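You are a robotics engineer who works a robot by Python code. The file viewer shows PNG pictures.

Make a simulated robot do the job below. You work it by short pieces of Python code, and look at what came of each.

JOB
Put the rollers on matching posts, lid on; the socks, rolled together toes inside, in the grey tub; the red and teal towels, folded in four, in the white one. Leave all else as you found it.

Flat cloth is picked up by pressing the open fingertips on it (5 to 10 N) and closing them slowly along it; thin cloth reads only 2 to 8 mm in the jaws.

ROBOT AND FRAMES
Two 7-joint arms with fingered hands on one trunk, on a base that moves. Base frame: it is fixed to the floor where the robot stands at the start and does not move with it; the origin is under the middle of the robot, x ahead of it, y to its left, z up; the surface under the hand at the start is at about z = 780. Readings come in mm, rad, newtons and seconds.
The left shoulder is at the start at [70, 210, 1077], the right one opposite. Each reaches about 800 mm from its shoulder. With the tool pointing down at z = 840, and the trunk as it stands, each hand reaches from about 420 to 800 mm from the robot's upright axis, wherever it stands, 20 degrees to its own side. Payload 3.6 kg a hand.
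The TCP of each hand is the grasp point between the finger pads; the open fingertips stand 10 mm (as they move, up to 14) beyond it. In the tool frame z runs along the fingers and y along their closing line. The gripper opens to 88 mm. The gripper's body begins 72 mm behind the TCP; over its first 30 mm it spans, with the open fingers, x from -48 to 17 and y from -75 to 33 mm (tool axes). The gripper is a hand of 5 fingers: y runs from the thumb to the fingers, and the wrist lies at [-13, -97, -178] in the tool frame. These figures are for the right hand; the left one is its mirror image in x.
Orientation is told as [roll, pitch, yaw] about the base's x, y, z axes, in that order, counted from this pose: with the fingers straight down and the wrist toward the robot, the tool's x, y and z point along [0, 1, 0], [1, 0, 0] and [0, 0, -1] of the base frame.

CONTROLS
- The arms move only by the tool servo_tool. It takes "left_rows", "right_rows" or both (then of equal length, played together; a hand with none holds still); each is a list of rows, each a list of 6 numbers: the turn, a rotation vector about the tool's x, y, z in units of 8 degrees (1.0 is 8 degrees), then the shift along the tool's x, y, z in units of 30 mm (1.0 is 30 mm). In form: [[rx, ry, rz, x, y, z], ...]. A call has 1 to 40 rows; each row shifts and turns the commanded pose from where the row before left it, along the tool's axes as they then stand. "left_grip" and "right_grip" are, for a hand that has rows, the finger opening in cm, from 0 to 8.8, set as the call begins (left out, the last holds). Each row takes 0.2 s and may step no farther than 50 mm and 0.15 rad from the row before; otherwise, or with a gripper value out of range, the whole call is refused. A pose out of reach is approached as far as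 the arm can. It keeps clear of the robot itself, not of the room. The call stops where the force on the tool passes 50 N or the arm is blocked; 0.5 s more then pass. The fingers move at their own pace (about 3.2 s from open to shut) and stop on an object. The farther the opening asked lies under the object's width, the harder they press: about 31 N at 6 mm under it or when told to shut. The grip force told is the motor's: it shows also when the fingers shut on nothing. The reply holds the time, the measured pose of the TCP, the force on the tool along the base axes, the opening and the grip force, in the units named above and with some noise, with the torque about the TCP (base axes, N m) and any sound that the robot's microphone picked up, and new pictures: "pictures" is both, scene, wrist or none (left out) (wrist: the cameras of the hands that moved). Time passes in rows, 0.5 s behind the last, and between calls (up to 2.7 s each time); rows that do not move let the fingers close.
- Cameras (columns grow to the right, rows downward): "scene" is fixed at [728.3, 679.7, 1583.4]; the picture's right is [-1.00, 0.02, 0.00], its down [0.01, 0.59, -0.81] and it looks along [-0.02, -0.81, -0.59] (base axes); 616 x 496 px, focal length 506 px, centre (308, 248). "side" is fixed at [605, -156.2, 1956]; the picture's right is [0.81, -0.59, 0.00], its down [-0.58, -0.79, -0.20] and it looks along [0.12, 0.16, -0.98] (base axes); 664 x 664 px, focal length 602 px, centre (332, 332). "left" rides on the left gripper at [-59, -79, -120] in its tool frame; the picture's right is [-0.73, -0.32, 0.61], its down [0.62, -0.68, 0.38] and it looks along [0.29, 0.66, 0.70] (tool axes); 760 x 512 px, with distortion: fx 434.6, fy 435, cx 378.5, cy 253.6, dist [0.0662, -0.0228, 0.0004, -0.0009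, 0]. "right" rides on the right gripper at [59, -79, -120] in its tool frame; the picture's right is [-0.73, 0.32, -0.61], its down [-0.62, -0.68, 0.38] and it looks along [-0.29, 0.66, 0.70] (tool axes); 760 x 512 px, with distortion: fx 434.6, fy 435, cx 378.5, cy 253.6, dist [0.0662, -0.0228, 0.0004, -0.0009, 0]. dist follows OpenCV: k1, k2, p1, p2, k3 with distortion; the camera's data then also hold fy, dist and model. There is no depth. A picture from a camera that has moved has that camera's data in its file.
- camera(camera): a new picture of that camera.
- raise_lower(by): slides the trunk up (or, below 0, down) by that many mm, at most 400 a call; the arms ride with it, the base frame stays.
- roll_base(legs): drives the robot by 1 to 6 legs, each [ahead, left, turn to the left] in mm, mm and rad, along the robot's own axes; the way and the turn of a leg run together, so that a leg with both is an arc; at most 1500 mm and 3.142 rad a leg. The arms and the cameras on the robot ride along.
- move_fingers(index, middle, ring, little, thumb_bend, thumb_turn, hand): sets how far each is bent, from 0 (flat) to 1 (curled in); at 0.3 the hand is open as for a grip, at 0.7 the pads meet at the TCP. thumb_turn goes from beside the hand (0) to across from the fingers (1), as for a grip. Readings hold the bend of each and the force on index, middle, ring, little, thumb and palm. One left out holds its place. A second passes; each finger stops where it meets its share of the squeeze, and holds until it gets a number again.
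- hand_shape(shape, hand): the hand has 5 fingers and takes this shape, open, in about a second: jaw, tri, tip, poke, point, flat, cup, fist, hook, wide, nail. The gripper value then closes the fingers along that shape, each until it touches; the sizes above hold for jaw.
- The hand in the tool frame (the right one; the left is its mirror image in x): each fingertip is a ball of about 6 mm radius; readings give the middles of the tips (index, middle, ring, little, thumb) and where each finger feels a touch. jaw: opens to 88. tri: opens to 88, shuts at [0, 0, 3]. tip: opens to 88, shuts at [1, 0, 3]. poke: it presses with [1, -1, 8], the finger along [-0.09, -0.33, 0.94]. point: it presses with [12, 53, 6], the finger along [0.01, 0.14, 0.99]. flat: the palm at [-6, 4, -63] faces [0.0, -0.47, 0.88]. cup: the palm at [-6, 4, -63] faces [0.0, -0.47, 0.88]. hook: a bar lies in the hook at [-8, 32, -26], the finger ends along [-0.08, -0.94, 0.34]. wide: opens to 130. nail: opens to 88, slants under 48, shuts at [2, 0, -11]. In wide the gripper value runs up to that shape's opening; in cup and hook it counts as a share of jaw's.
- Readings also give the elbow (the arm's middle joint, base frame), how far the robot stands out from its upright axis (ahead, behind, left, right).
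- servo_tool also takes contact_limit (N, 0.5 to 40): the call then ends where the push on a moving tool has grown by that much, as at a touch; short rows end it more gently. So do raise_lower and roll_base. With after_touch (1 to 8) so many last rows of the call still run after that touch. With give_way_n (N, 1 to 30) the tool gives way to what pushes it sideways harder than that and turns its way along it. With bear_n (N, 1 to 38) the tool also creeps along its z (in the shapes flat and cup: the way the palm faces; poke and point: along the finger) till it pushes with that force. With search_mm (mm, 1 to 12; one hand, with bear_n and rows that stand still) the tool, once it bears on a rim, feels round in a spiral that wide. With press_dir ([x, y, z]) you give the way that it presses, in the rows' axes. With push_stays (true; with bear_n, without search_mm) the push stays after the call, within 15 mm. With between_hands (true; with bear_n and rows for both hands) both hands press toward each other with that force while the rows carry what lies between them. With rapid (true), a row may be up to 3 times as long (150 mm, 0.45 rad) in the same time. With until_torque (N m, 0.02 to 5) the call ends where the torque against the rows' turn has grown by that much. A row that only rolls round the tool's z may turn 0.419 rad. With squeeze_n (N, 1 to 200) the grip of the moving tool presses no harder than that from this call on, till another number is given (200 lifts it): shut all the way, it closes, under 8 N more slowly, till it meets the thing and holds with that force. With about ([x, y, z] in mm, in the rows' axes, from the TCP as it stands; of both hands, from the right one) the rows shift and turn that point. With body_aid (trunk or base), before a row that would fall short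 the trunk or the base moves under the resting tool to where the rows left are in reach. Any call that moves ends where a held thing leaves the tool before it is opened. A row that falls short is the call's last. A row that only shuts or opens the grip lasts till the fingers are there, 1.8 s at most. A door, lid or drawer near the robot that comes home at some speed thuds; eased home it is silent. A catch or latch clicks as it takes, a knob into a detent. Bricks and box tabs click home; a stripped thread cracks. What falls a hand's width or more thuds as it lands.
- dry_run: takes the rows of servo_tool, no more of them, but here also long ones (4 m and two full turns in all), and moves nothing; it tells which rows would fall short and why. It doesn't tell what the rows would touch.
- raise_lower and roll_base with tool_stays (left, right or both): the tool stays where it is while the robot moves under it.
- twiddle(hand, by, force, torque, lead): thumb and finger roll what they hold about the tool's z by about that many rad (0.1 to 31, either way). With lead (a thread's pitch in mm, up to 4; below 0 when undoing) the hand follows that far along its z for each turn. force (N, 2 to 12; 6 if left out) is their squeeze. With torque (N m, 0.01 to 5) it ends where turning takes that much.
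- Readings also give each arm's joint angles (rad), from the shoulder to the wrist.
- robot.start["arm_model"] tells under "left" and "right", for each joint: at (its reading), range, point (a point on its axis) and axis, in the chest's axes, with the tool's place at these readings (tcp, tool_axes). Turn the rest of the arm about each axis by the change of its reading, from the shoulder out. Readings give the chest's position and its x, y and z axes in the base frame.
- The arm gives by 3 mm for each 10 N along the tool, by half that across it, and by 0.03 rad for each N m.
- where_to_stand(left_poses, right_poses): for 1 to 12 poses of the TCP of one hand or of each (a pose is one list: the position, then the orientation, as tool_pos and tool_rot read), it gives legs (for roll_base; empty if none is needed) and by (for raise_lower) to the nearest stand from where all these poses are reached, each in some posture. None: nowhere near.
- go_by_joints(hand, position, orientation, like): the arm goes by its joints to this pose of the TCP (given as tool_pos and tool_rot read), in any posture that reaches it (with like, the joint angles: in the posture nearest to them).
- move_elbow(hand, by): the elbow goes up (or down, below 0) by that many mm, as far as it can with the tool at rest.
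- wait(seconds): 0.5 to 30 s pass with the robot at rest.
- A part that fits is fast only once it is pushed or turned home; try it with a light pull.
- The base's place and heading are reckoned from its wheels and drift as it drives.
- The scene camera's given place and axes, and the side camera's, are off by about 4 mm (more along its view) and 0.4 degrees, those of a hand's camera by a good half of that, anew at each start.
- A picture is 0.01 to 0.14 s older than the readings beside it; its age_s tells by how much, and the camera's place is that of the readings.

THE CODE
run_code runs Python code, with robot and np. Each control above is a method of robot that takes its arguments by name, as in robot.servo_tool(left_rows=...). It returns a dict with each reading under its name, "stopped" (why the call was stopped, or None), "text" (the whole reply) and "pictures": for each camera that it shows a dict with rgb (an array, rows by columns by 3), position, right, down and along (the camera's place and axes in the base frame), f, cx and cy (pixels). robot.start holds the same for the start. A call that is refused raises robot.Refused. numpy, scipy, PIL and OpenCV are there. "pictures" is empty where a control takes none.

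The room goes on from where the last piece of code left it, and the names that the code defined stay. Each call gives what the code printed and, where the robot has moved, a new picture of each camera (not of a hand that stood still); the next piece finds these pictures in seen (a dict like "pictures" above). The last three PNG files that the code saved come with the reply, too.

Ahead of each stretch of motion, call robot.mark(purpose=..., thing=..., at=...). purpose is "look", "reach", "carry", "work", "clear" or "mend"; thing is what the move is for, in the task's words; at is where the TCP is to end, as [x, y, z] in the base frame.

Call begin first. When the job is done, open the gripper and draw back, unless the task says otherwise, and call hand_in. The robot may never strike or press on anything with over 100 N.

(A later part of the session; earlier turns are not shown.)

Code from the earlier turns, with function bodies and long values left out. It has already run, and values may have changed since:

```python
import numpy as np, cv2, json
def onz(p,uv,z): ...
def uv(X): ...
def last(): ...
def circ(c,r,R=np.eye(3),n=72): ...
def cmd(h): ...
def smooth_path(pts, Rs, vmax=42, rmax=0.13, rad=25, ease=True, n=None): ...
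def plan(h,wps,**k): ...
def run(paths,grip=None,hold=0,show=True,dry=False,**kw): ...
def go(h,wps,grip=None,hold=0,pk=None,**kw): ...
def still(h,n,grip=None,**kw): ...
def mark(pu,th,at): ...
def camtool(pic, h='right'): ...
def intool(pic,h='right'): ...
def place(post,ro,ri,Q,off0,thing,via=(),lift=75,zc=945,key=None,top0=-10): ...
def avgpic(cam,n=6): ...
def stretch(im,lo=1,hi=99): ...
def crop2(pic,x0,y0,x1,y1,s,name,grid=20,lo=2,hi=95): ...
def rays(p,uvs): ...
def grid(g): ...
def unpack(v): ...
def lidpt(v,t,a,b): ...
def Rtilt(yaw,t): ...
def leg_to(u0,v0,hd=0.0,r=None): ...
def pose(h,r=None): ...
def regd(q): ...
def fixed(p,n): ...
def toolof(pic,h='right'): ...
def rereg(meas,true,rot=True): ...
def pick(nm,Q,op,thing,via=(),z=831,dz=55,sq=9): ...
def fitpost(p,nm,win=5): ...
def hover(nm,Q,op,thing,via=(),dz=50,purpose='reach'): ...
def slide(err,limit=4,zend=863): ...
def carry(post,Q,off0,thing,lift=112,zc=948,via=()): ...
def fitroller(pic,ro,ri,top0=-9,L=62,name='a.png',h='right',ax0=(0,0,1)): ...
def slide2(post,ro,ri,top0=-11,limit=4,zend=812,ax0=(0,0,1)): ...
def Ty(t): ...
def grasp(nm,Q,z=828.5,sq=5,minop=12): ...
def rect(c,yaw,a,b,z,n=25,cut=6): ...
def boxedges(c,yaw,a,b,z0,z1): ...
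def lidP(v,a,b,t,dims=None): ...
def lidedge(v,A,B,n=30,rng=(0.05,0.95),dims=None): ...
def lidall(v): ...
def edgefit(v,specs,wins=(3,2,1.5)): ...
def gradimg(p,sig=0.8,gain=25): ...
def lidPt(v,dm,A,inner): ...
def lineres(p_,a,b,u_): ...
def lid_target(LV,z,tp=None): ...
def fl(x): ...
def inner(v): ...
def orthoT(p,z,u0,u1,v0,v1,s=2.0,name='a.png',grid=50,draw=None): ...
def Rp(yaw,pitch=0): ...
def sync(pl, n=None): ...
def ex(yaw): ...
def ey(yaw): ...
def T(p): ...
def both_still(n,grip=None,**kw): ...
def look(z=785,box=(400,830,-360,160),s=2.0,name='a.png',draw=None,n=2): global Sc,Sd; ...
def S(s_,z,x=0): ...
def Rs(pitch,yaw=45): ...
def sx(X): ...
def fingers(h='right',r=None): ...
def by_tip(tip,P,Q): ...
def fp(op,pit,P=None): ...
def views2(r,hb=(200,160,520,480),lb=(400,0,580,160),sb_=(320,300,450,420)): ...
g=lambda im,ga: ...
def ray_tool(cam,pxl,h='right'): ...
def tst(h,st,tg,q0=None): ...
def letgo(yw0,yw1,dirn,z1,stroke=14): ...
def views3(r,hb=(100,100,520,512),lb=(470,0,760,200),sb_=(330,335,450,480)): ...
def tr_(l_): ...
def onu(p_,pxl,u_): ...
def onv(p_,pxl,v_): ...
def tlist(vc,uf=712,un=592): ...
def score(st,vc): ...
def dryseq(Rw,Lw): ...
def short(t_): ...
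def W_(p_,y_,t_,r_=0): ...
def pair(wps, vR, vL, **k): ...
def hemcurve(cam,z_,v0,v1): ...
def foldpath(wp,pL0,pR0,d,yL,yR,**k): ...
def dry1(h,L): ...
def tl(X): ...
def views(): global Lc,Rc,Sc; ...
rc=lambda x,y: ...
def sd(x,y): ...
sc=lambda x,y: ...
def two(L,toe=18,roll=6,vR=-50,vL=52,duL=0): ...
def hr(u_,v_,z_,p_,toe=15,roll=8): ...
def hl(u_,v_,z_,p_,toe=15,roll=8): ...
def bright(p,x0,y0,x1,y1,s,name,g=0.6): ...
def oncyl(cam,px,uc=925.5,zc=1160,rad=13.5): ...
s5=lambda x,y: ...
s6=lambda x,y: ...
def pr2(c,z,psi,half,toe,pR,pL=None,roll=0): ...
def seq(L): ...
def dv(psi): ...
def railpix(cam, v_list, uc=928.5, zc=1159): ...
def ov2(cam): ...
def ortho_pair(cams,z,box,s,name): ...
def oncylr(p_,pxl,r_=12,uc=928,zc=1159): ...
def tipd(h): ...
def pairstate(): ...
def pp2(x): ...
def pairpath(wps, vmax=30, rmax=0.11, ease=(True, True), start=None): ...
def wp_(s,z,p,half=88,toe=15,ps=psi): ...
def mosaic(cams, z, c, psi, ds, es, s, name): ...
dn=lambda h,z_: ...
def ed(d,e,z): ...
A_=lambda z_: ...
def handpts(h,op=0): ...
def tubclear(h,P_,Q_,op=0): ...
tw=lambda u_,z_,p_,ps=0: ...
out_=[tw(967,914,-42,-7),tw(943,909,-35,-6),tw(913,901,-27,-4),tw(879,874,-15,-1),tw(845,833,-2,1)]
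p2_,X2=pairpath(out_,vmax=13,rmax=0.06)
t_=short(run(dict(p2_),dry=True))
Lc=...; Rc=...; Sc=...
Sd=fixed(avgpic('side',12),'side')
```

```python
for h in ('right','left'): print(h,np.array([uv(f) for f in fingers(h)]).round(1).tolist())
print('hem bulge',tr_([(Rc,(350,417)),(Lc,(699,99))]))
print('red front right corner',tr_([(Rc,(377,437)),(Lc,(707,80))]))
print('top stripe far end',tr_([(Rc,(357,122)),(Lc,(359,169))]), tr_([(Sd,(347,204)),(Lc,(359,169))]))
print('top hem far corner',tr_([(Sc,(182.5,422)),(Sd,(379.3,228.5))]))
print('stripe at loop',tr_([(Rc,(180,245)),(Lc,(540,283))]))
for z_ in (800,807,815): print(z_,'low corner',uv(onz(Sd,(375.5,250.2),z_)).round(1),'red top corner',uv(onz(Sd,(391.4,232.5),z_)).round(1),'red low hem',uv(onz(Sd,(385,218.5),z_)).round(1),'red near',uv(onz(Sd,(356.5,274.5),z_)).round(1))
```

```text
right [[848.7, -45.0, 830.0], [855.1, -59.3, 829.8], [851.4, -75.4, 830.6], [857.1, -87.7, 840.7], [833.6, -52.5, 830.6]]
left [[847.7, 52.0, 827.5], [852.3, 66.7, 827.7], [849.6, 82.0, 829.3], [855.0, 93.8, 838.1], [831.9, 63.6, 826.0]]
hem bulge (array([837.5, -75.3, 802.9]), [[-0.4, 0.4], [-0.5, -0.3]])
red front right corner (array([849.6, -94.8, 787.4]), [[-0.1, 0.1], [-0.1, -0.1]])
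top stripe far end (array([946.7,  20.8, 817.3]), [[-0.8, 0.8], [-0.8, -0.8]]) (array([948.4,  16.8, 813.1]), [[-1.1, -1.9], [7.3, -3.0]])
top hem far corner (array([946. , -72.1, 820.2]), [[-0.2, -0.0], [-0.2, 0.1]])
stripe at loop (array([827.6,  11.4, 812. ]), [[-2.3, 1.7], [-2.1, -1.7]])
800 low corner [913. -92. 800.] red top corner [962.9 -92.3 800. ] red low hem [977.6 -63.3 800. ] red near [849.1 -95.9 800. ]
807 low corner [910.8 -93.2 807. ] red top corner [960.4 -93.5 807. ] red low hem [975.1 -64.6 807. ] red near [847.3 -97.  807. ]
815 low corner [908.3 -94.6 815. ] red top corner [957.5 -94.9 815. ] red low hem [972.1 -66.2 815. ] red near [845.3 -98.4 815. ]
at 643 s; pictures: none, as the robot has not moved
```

```python
p2_,X2=pairpath([tw(834,834,8,1),tw(823,836,17,1)],vmax=6,rmax=0.05)
t_=short(run(dict(p2_),dry=True)); print(len(X2),t_)
print([ (X2[i].round(0)[[0,2,6]].tolist(),[tubclear(h,*p2_[h][i]) for h in ('right','left')]) for i in range(0,len(X2),2)])
print('end',[tubclear(h,*p2_[h][-1]) for h in ('right','left')])
for h in ('right','left'):
    P_,Q_=p2_[h][-1]; print(h,[uv(P_+Q_@np.array(f)).round(0).tolist() for f in last()[h+'_fingertips']])
print('front wall top inner edge', [uv(onz(Sd,q,861)).round(1) for q in [(275,232),(300,258)]])
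```

```text
8 every row is in reach
[([844.0, 833.0, -1.0], [(14.0, [864.0, -94.0, 840.0]), (14.6, [806.0, 59.0, 863.0])]), ([838.0, 834.0, 5.0], [(14.2, [859.0, -94.0, 840.0]), (12.9, [803.0, 58.0, 867.0])]), ([831.0, 834.0, 10.0], [(14.2, [802.0, -54.0, 871.0]), (12.8, [800.0, 58.0, 871.0])]), ([825.0, 836.0, 16.0], [(14.5, [847.0, -94.0, 840.0]), (14.5, [797.0, 57.0, 875.0])])]
end [(14.5, [846.0, -93.0, 840.0]), (15.2, [796.0, 57.0, 876.0])]
right [[825.0, -46.0, 831.0], [831.0, -60.0, 831.0], [829.0, -76.0, 834.0], [837.0, -88.0, 843.0], [811.0, -53.0, 838.0]]
left [[823.0, 51.0, 831.0], [828.0, 66.0, 831.0], [826.0, 81.0, 835.0], [834.0, 92.0, 842.0], [808.0, 63.0, 836.0]]
front wall top inner edge [array([796.4,  67.6, 861. ]), array([788.4,  -3.4, 861. ])]
at 643 s; pictures: scene, side
```

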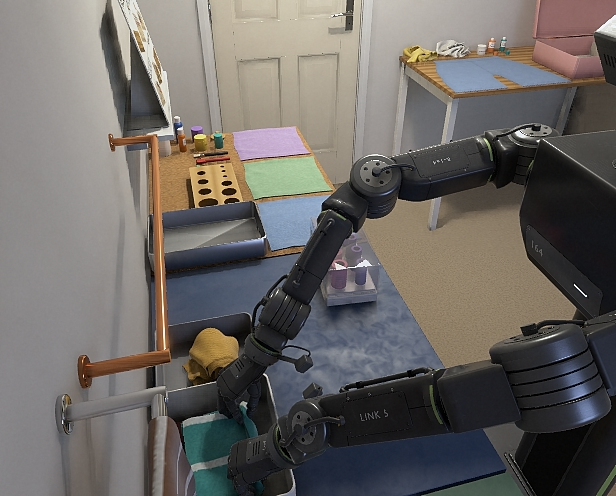

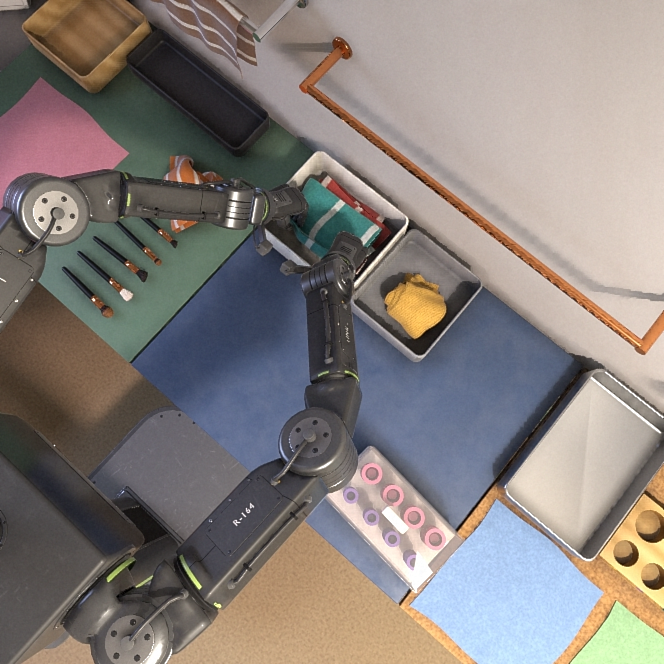

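```python
p2_,X2=pairpath([tw(835,834,7,1),tw(825,835,15,1)],vmax=6,rmax=0.05)
mark('work','teal towel',p2_['right'][-1][0])
r=run(p2_,None)
print({h:tipd(h) for h in ('right','left')})
Lc=fixed(avgpic('left',3),'left'); Rc=fixed(avgpic('right',3),'right'); Sc=fixed(avgpic('scene',4),'scene')
look(815,(760,1020,-140,160),3,'a.png',n=8); bright(Rc,0,0,560,512,2,'b.png',0.5); bright(Lc,250,0,760,512,2,'c.png',0.5)
```

```text
err right [ 0.4  1.8 -0.5] [ 0.2  0.2 -0.4] rows 7
  err left [ 0.6  1.1 -2.4] [-0.1 -0.1  0.4] rows 7
t 644.6 stopped None
  right uv [826.8 -51.6 834.5] rpyT [ 4.3 15.  15.7] F [0.3, 2.4, 0.2] open 1.0 gf 7.4 ff [0.0, 0.0, 0.1, 0.1, 0.0, 0.0]
  left uv [824.8  59.2 832.6] rpyT [ -4.1  14.9 -13.6] F [1.1, -1.8, -0.2] open 0.0 gf 7.6 ff [0.1, 0.0, 0.0, 0.1, 0.0, 0.1]
  >> ["left joints allow a turn about the tool's z of: [0.524, -0.873]", "right joints allow a turn about the tool's z of: [0.524, -0.349]"]
{'right': [16.6, 17.3, 11.0], 'left': [18.8, 20.2, 13.3]}
at 645 s; pictures: scene, right, left, side, a.png, b.png, c.png
```

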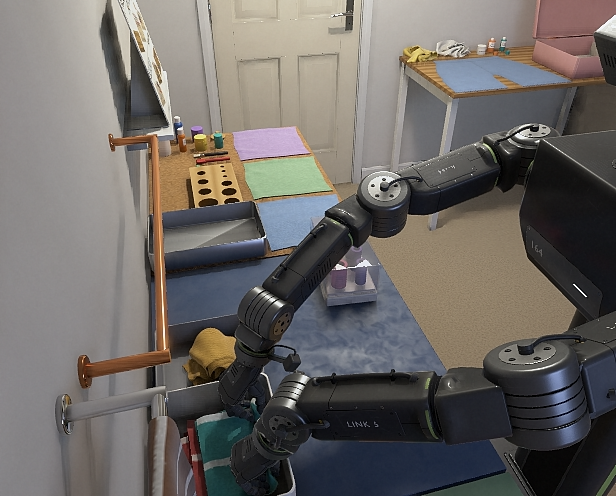

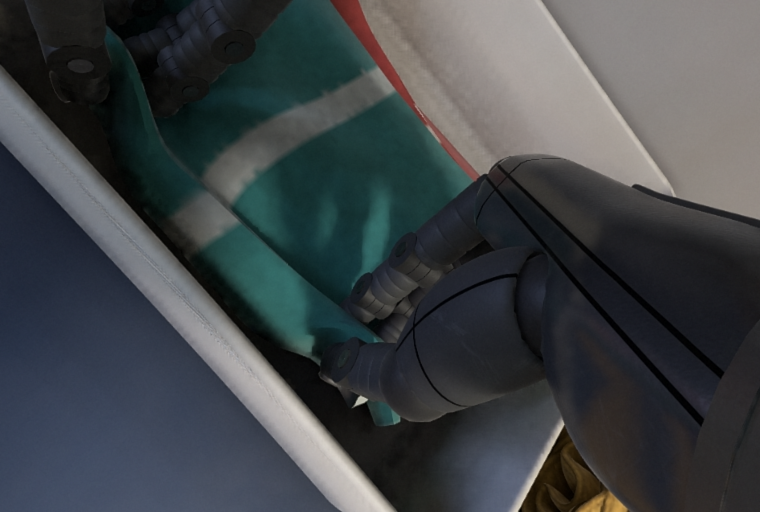

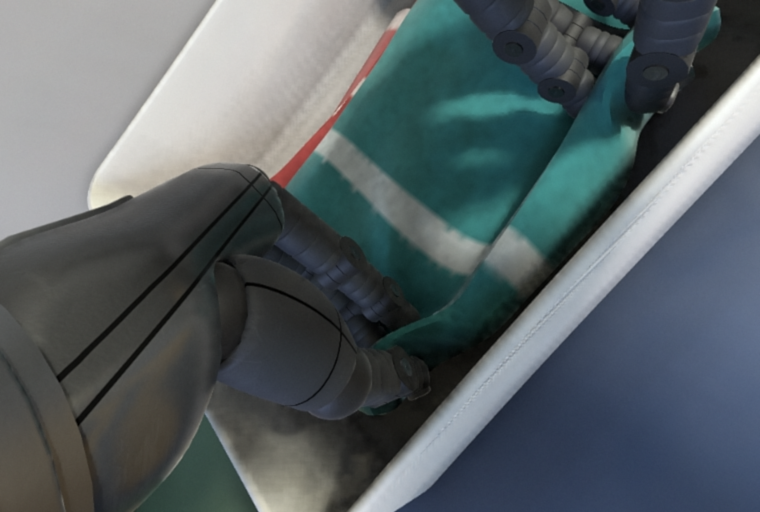

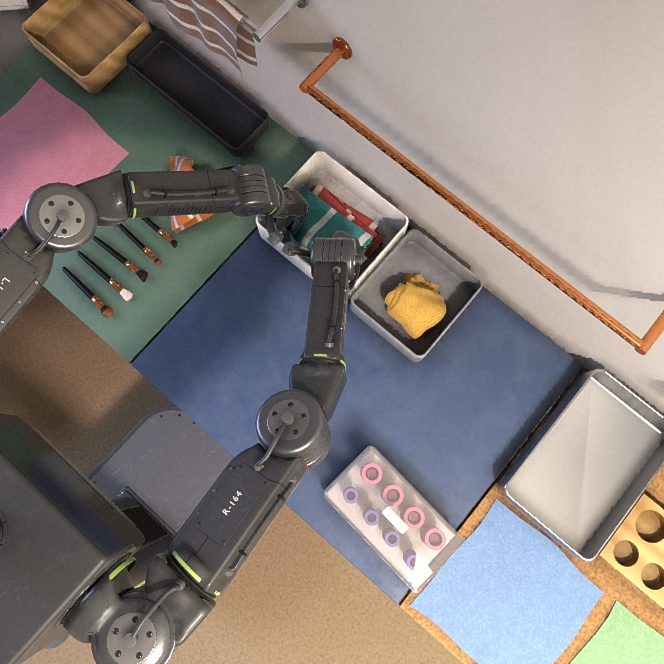

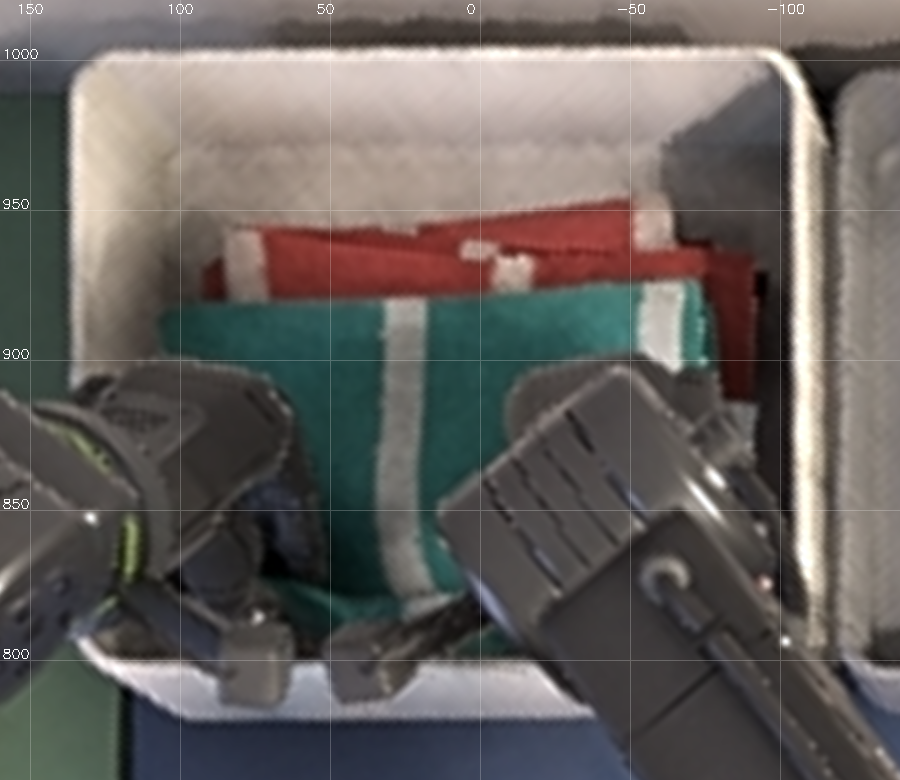

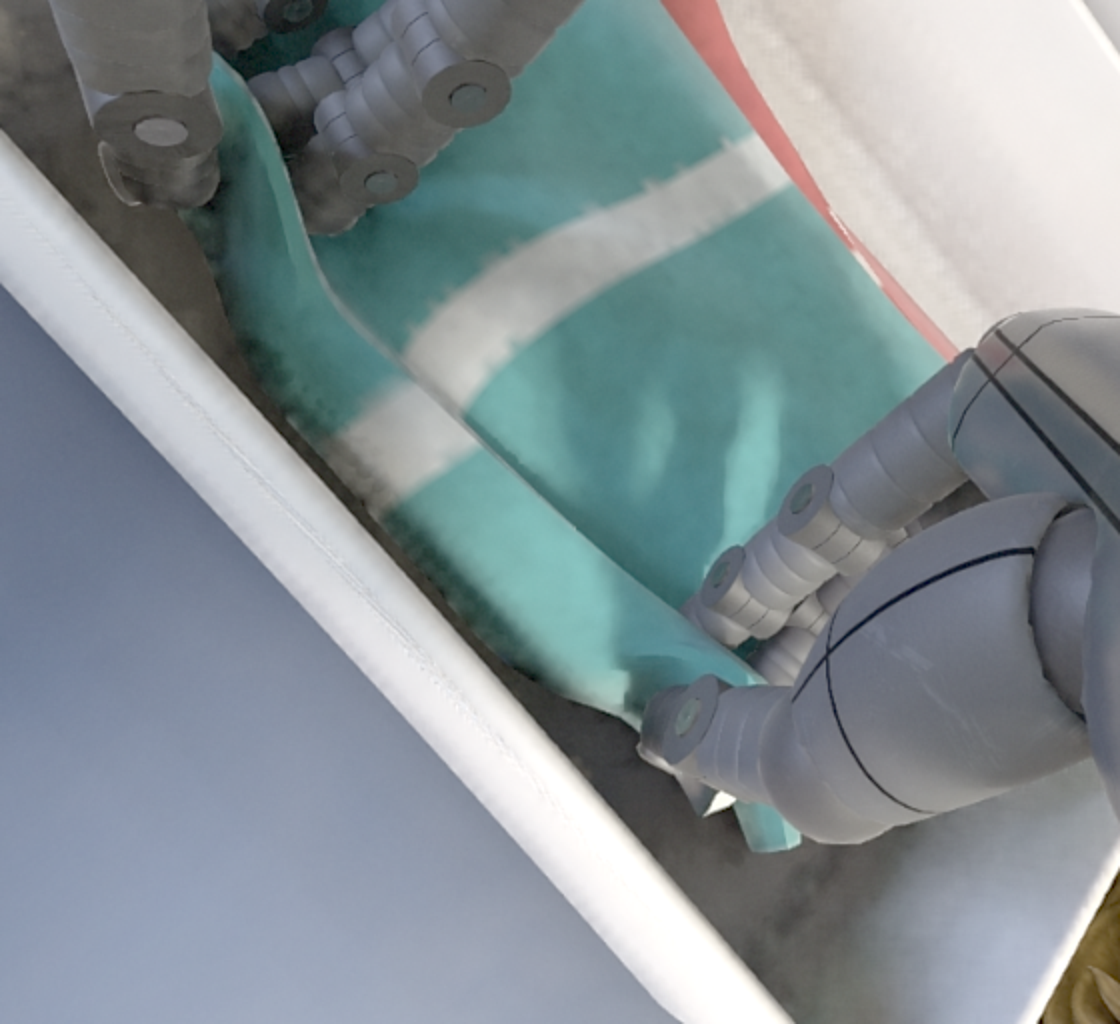

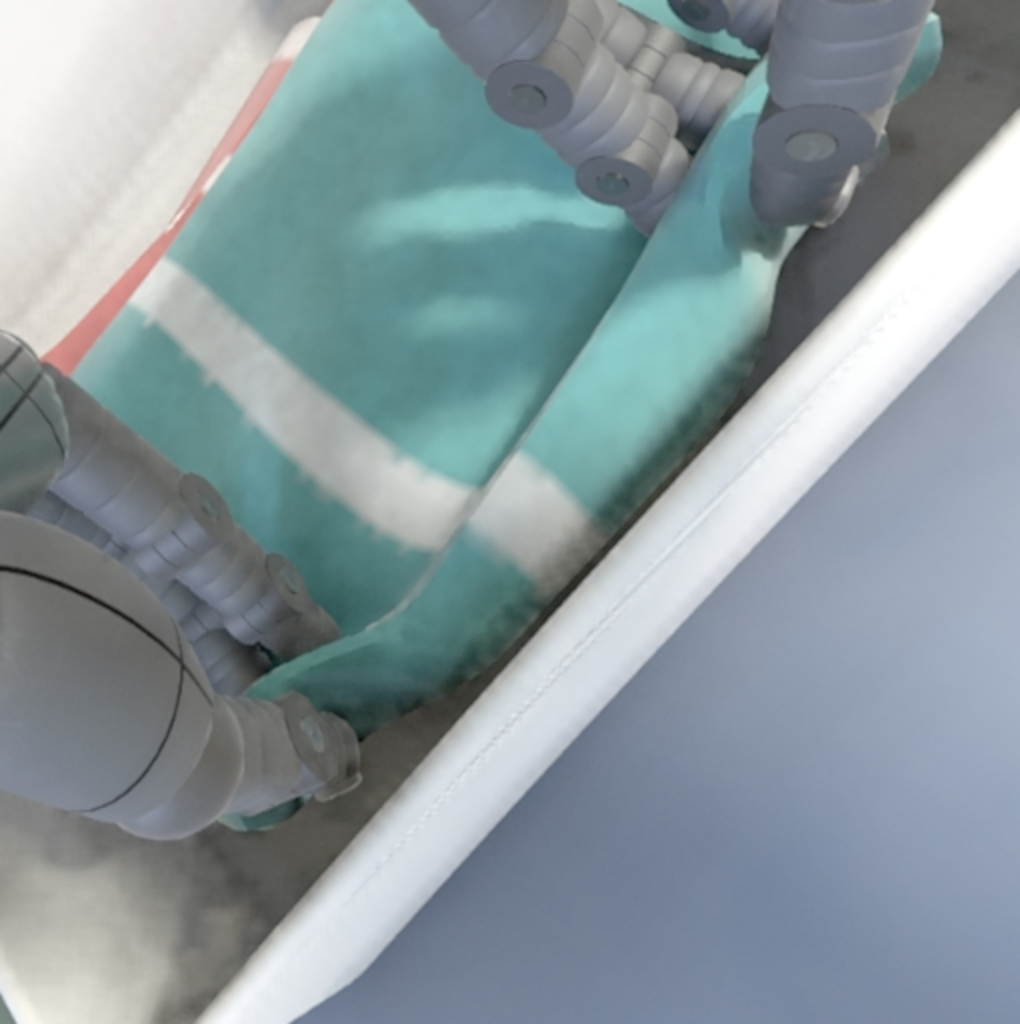

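```python
p2_,X2=pairpath([tw(831,828,6,0.5),tw(840,827,1,0),tw(858,827,-2,0)],vmax=6,rmax=0.06)
t_=short(run(dict(p2_),dry=True)); print(len(X2),t_)
print([ (X2[i].round(0)[[0,2,6]].tolist(),[tubclear(h,*p2_[h][i])[0] for h in ('right','left')]) for i in range(0,len(X2),2)])
if t_.startswith('every row'):
    mark('mend','teal towel',p2_['right'][-1][0])
    r=run(p2_,None)
    print({h:tipd(h) for h in ('right','left')})
    Lc=fixed(avgpic('left',3),'left'); Rc=fixed(avgpic('right',3),'right'); Sc=fixed(avgpic('scene',4),'scene')
    look(815,(760,1020,-140,160),3,'a.png',n=8); bright(Rc,0,0,560,512,2,'b.png',0.5)
```

```text
9 every row is in reach
[([825.0, 833.0, 13.0], [12.0, 11.1]), ([830.0, 828.0, 7.0], [6.9, 5.8]), ([839.0, 827.0, 1.0], [11.7, 11.7]), ([850.0, 827.0, -1.0], [13.7, 15.7]), ([858.0, 827.0, -2.0], [13.6, 15.6])]
  err right [-0.5  0.6 -0.1] [ 0.2 -0.1 -0.4] rows 9
  err left [ 0.6  1.6 -1.7] [-0.2  0.2  0.2] rows 9
t 646.9 stopped None
  right uv [857.6 -52.6 826.9] rpyT [ 4.1 -2.2 14.6] F [-1.5, 1.1, 1.2] open 1.3 gf 7.7 ff [0.1, 0.1, 0.0, 0.0, 0.1, 0.1]
  left uv [859.   59.7 825.3] rpyT [ -4.2  -1.8 -14.8] F [-1.0, -1.2, 0.6] open 0.0 gf 7.5 ff [0.0, 0.0, 0.0, 0.0, 0.0, 0.0]
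  >> ["left joints allow a turn about the tool's z of: [0.0, -1.222]", "right joints allow a turn about the tool's z of: [0.873, 0.0]"]
{'right': [15.2, 17.1, 9.6], 'left': [18.6, 20.1, 11.6]}
at 653 s; pictures: scene, right, left, side, a.png, b.png
```

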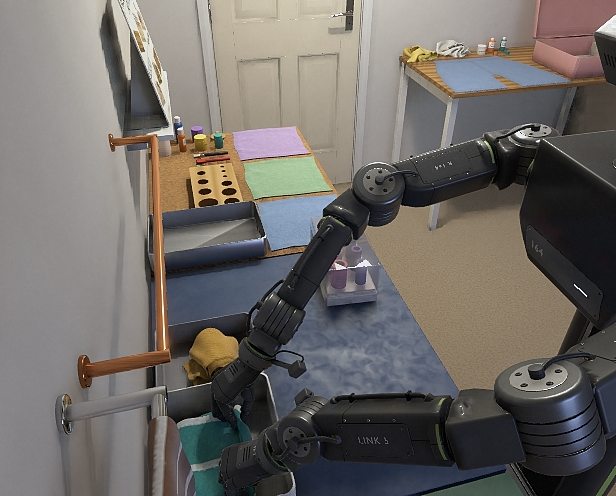

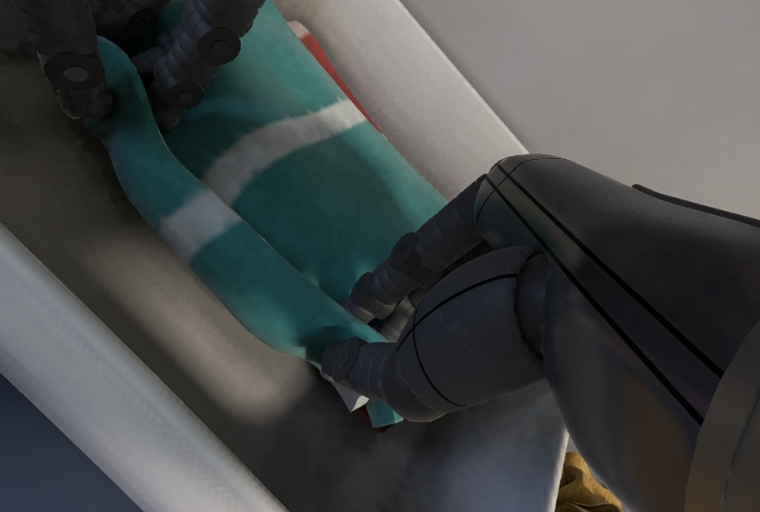

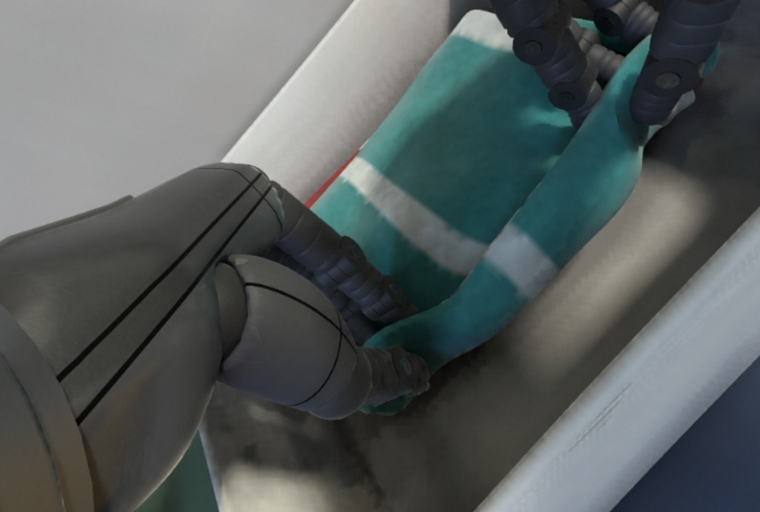

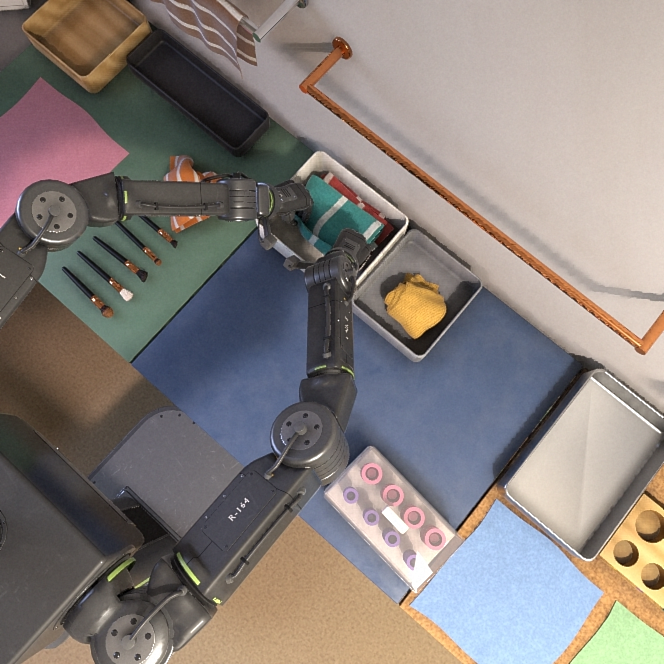

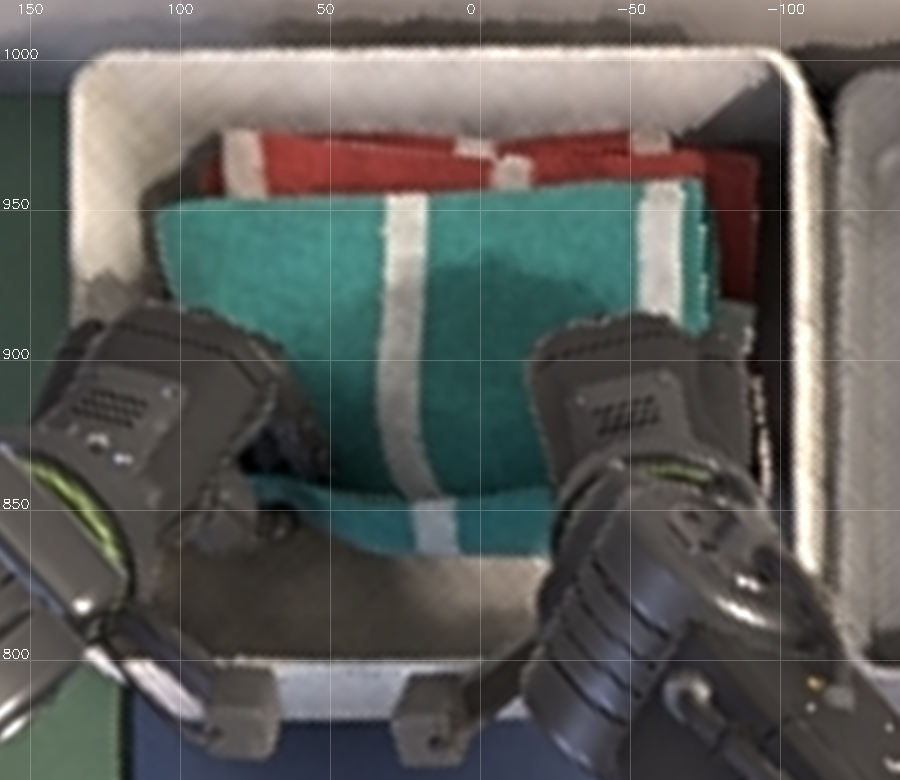

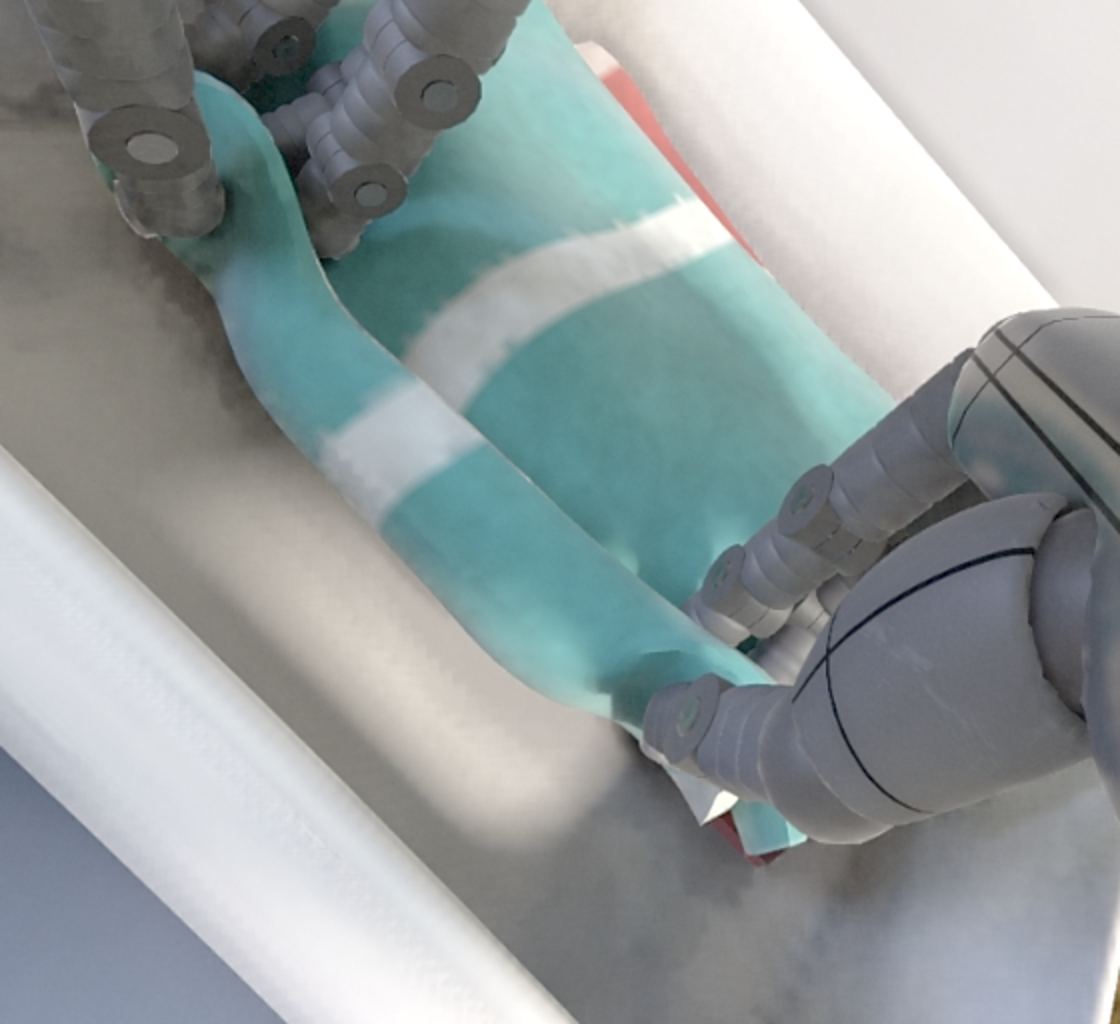

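```python
p2_,X2=pairpath([tw(860,848,-7,0),tw(854,872,-12,0)],vmax=8,rmax=0.06)
t_=short(run(dict(p2_),dry=True)); print(len(X2),t_)
print([ (X2[i].round(0)[[0,2,6]].tolist(),[tubclear(h,*p2_[h][i])[0] for h in ('right','left')]) for i in range(0,len(X2),2)])
if t_.startswith('every row'):
    mark('work','teal towel',p2_['right'][-1][0])
    r=run(p2_,None)
    print({h:tipd(h) for h in ('right','left')})
    Lc=fixed(avgpic('left',3),'left'); Rc=fixed(avgpic('right',3),'right'); Sc=fixed(avgpic('scene',4),'scene')
    look(815,(760,1020,-140,160),3,'a.png',n=8); bright(Rc,0,0,560,512,2,'b.png',0.5); crop2(Sc,150,340,310,496,5,'c.png',grid=20,lo=1,hi=99)
```

```text
7 every row is in reach
[([859.0, 831.0, -3.0], [13.6, 15.6]), ([860.0, 846.0, -7.0], [13.5, 15.5]), ([858.0, 861.0, -10.0], [15.8, 17.5]), ([854.0, 872.0, -12.0], [23.5, 24.7])]
  err right [-0.1  1.1 -0.7] [-0.   0.1 -0.5] rows 7
  err left [ 0.9  1.5 -2.2] [-0.  -0.1  0.2] rows 7
t 659.0 stopped None
  right uv [854.1 -52.2 871.3] rpyT [  4.  -11.9  14.5] F [-0.3, 0.0, -0.3] open 1.7 gf 7.7 ff [0.0, 0.0, 0.0, 0.0, 0.0, 0.0]
  left uv [855.2  59.5 869.8] rpyT [ -4.  -12.1 -14.8] F [-0.4, -0.3, -0.9] open 0.0 gf 6.8 ff [0.0, 0.0, 0.1, 0.1, 0.0, 0.1]
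  >> ["left joints allow a turn about the tool's z of: [0.175, -1.745]", "right joints allow a turn about the tool's z of: [1.222, -0.175]"]
{'right': [16.6, 18.2, 9.8], 'left': [18.4, 19.3, 11.3]}
at 659 s; pictures: scene, right, left, side, a.png, b.png, c.png
```

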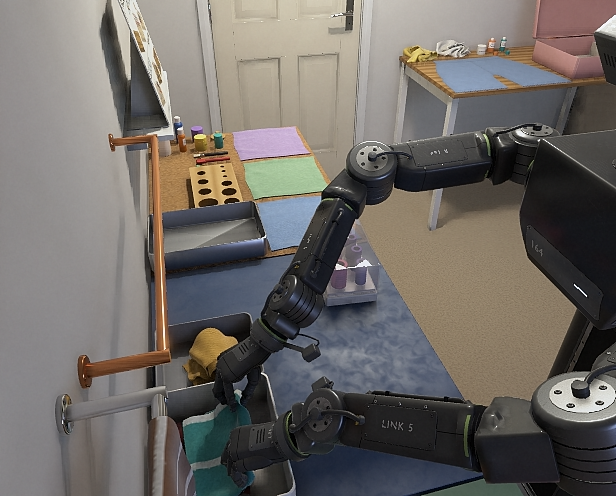

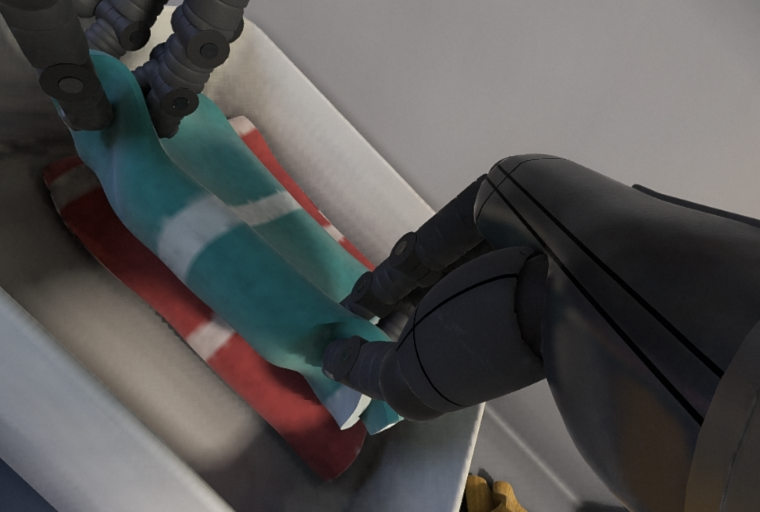

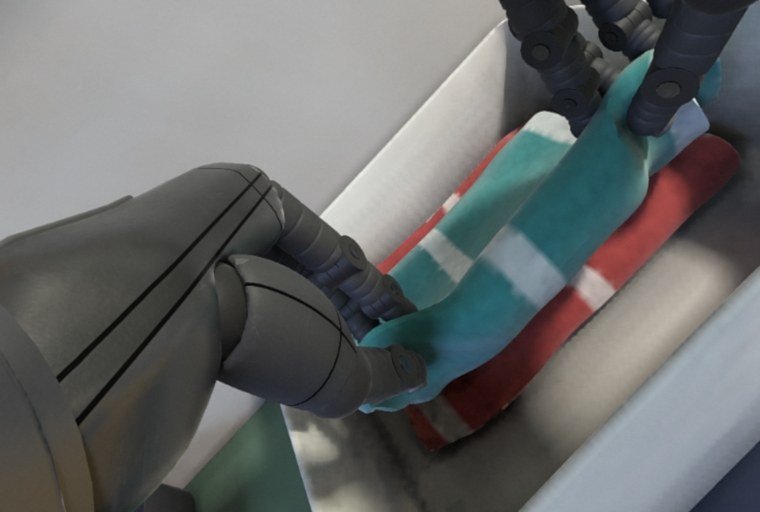

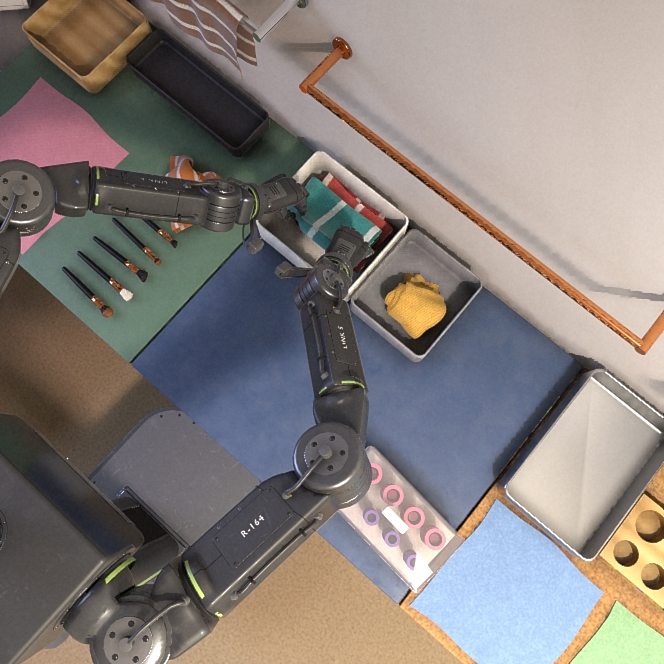

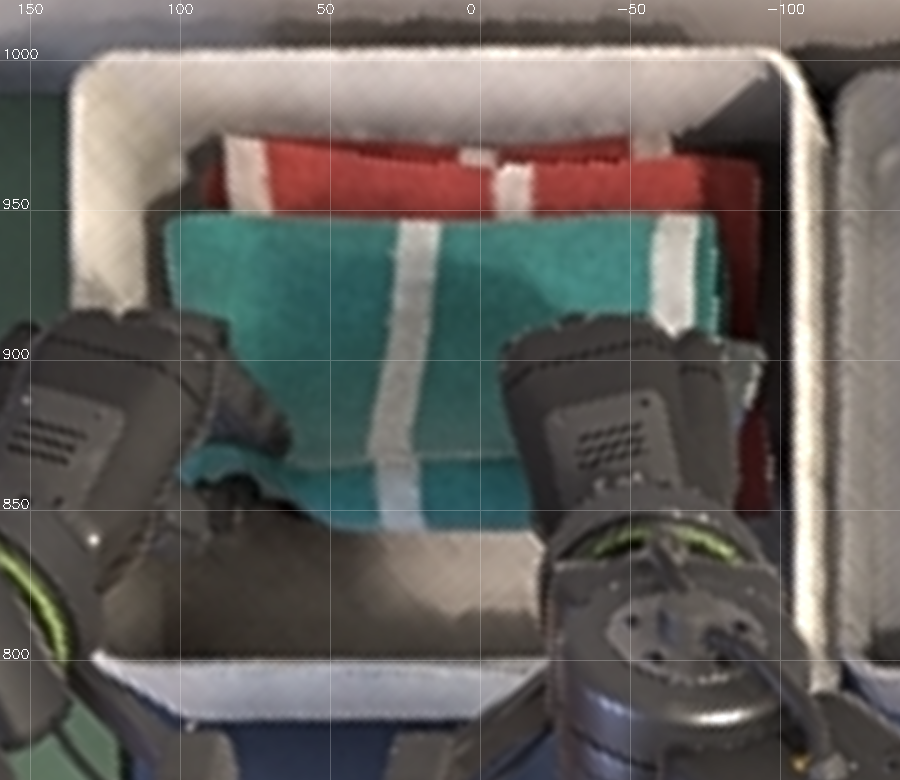

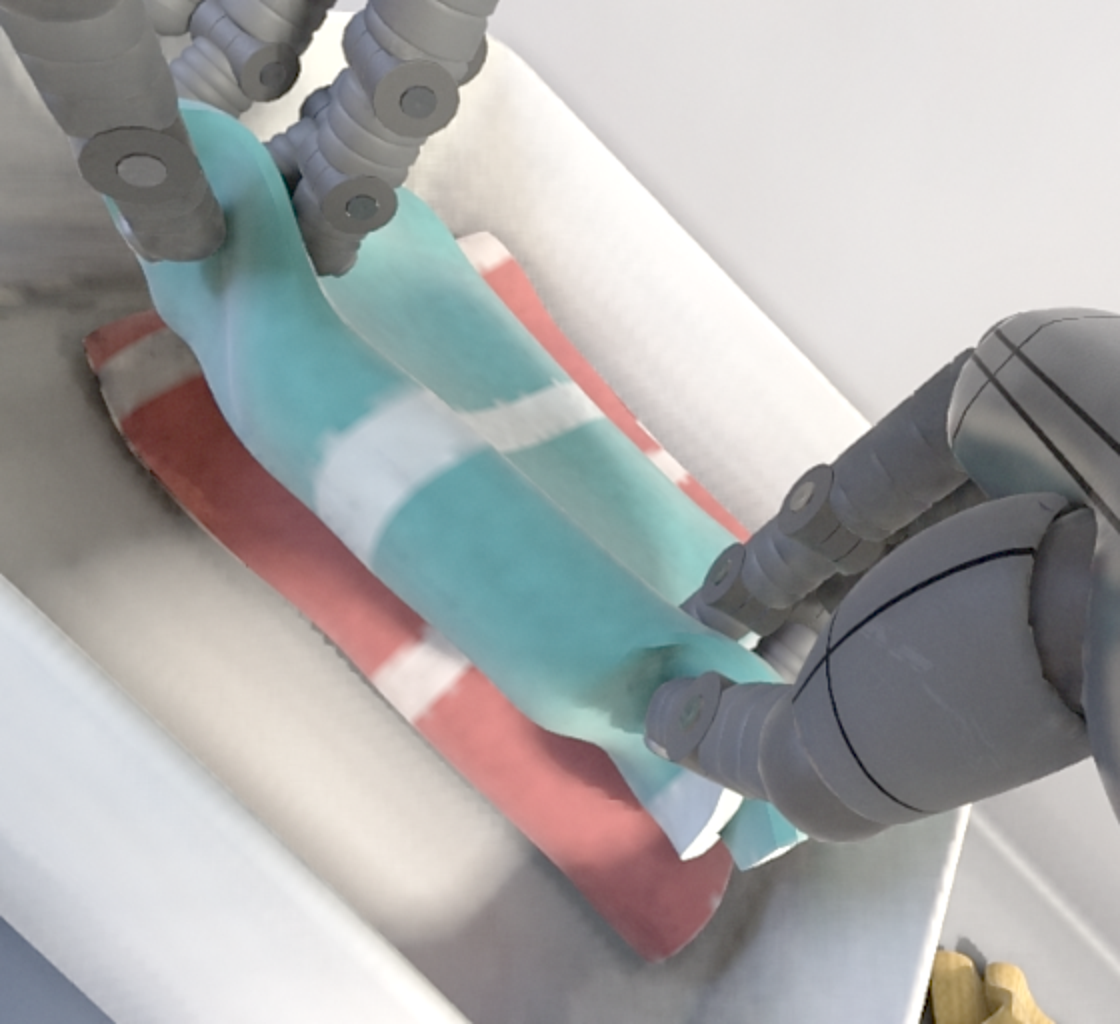

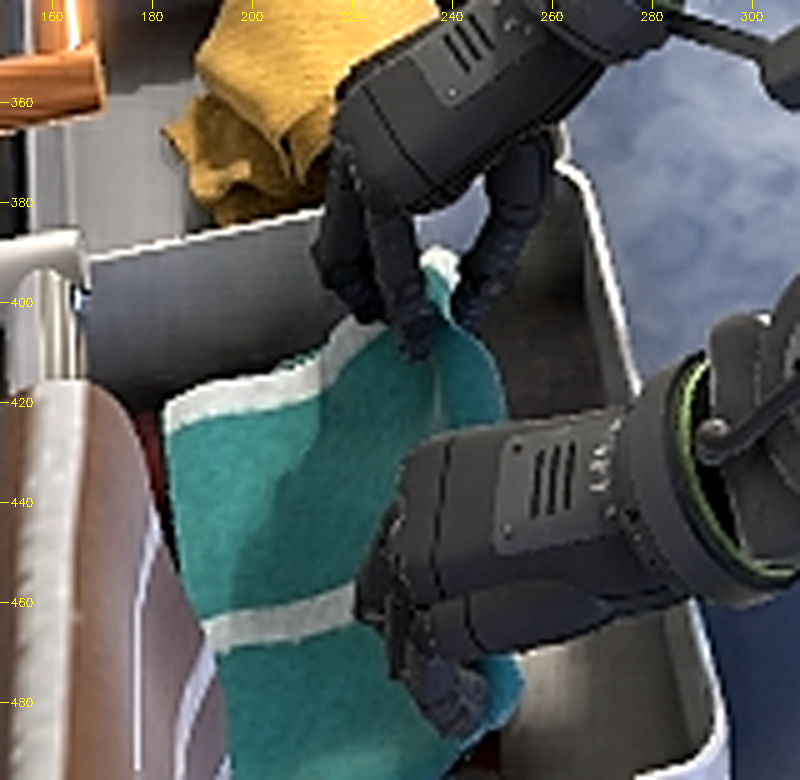

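```python
for h in ('right','left'): print(h,np.array([uv(f) for f in fingers(h)]).round(1).tolist())
Sd=fixed(avgpic('side',16),'side')
crop2(Sd,350,215,400,275,15,'a.png',grid=10,lo=1,hi=80)
crop2(Rc,290,340,420,460,8,'b.png',grid=10,lo=1,hi=97); crop2(Lc,630,40,760,190,7,'c.png',grid=10,lo=1,hi=97)
```

```text
right [[859.1, -45.1, 867.2], [864.4, -59.7, 868.0], [859.3, -74.9, 868.7], [863.0, -87.7, 879.1], [843.3, -52.1, 867.5]]
left [[859.5, 52.1, 867.4], [864.6, 66.8, 866.3], [860.2, 82.8, 867.0], [864.2, 94.3, 877.0], [843.7, 63.3, 864.3]]
at 659 s; pictures: a.png, b.png, c.png
```

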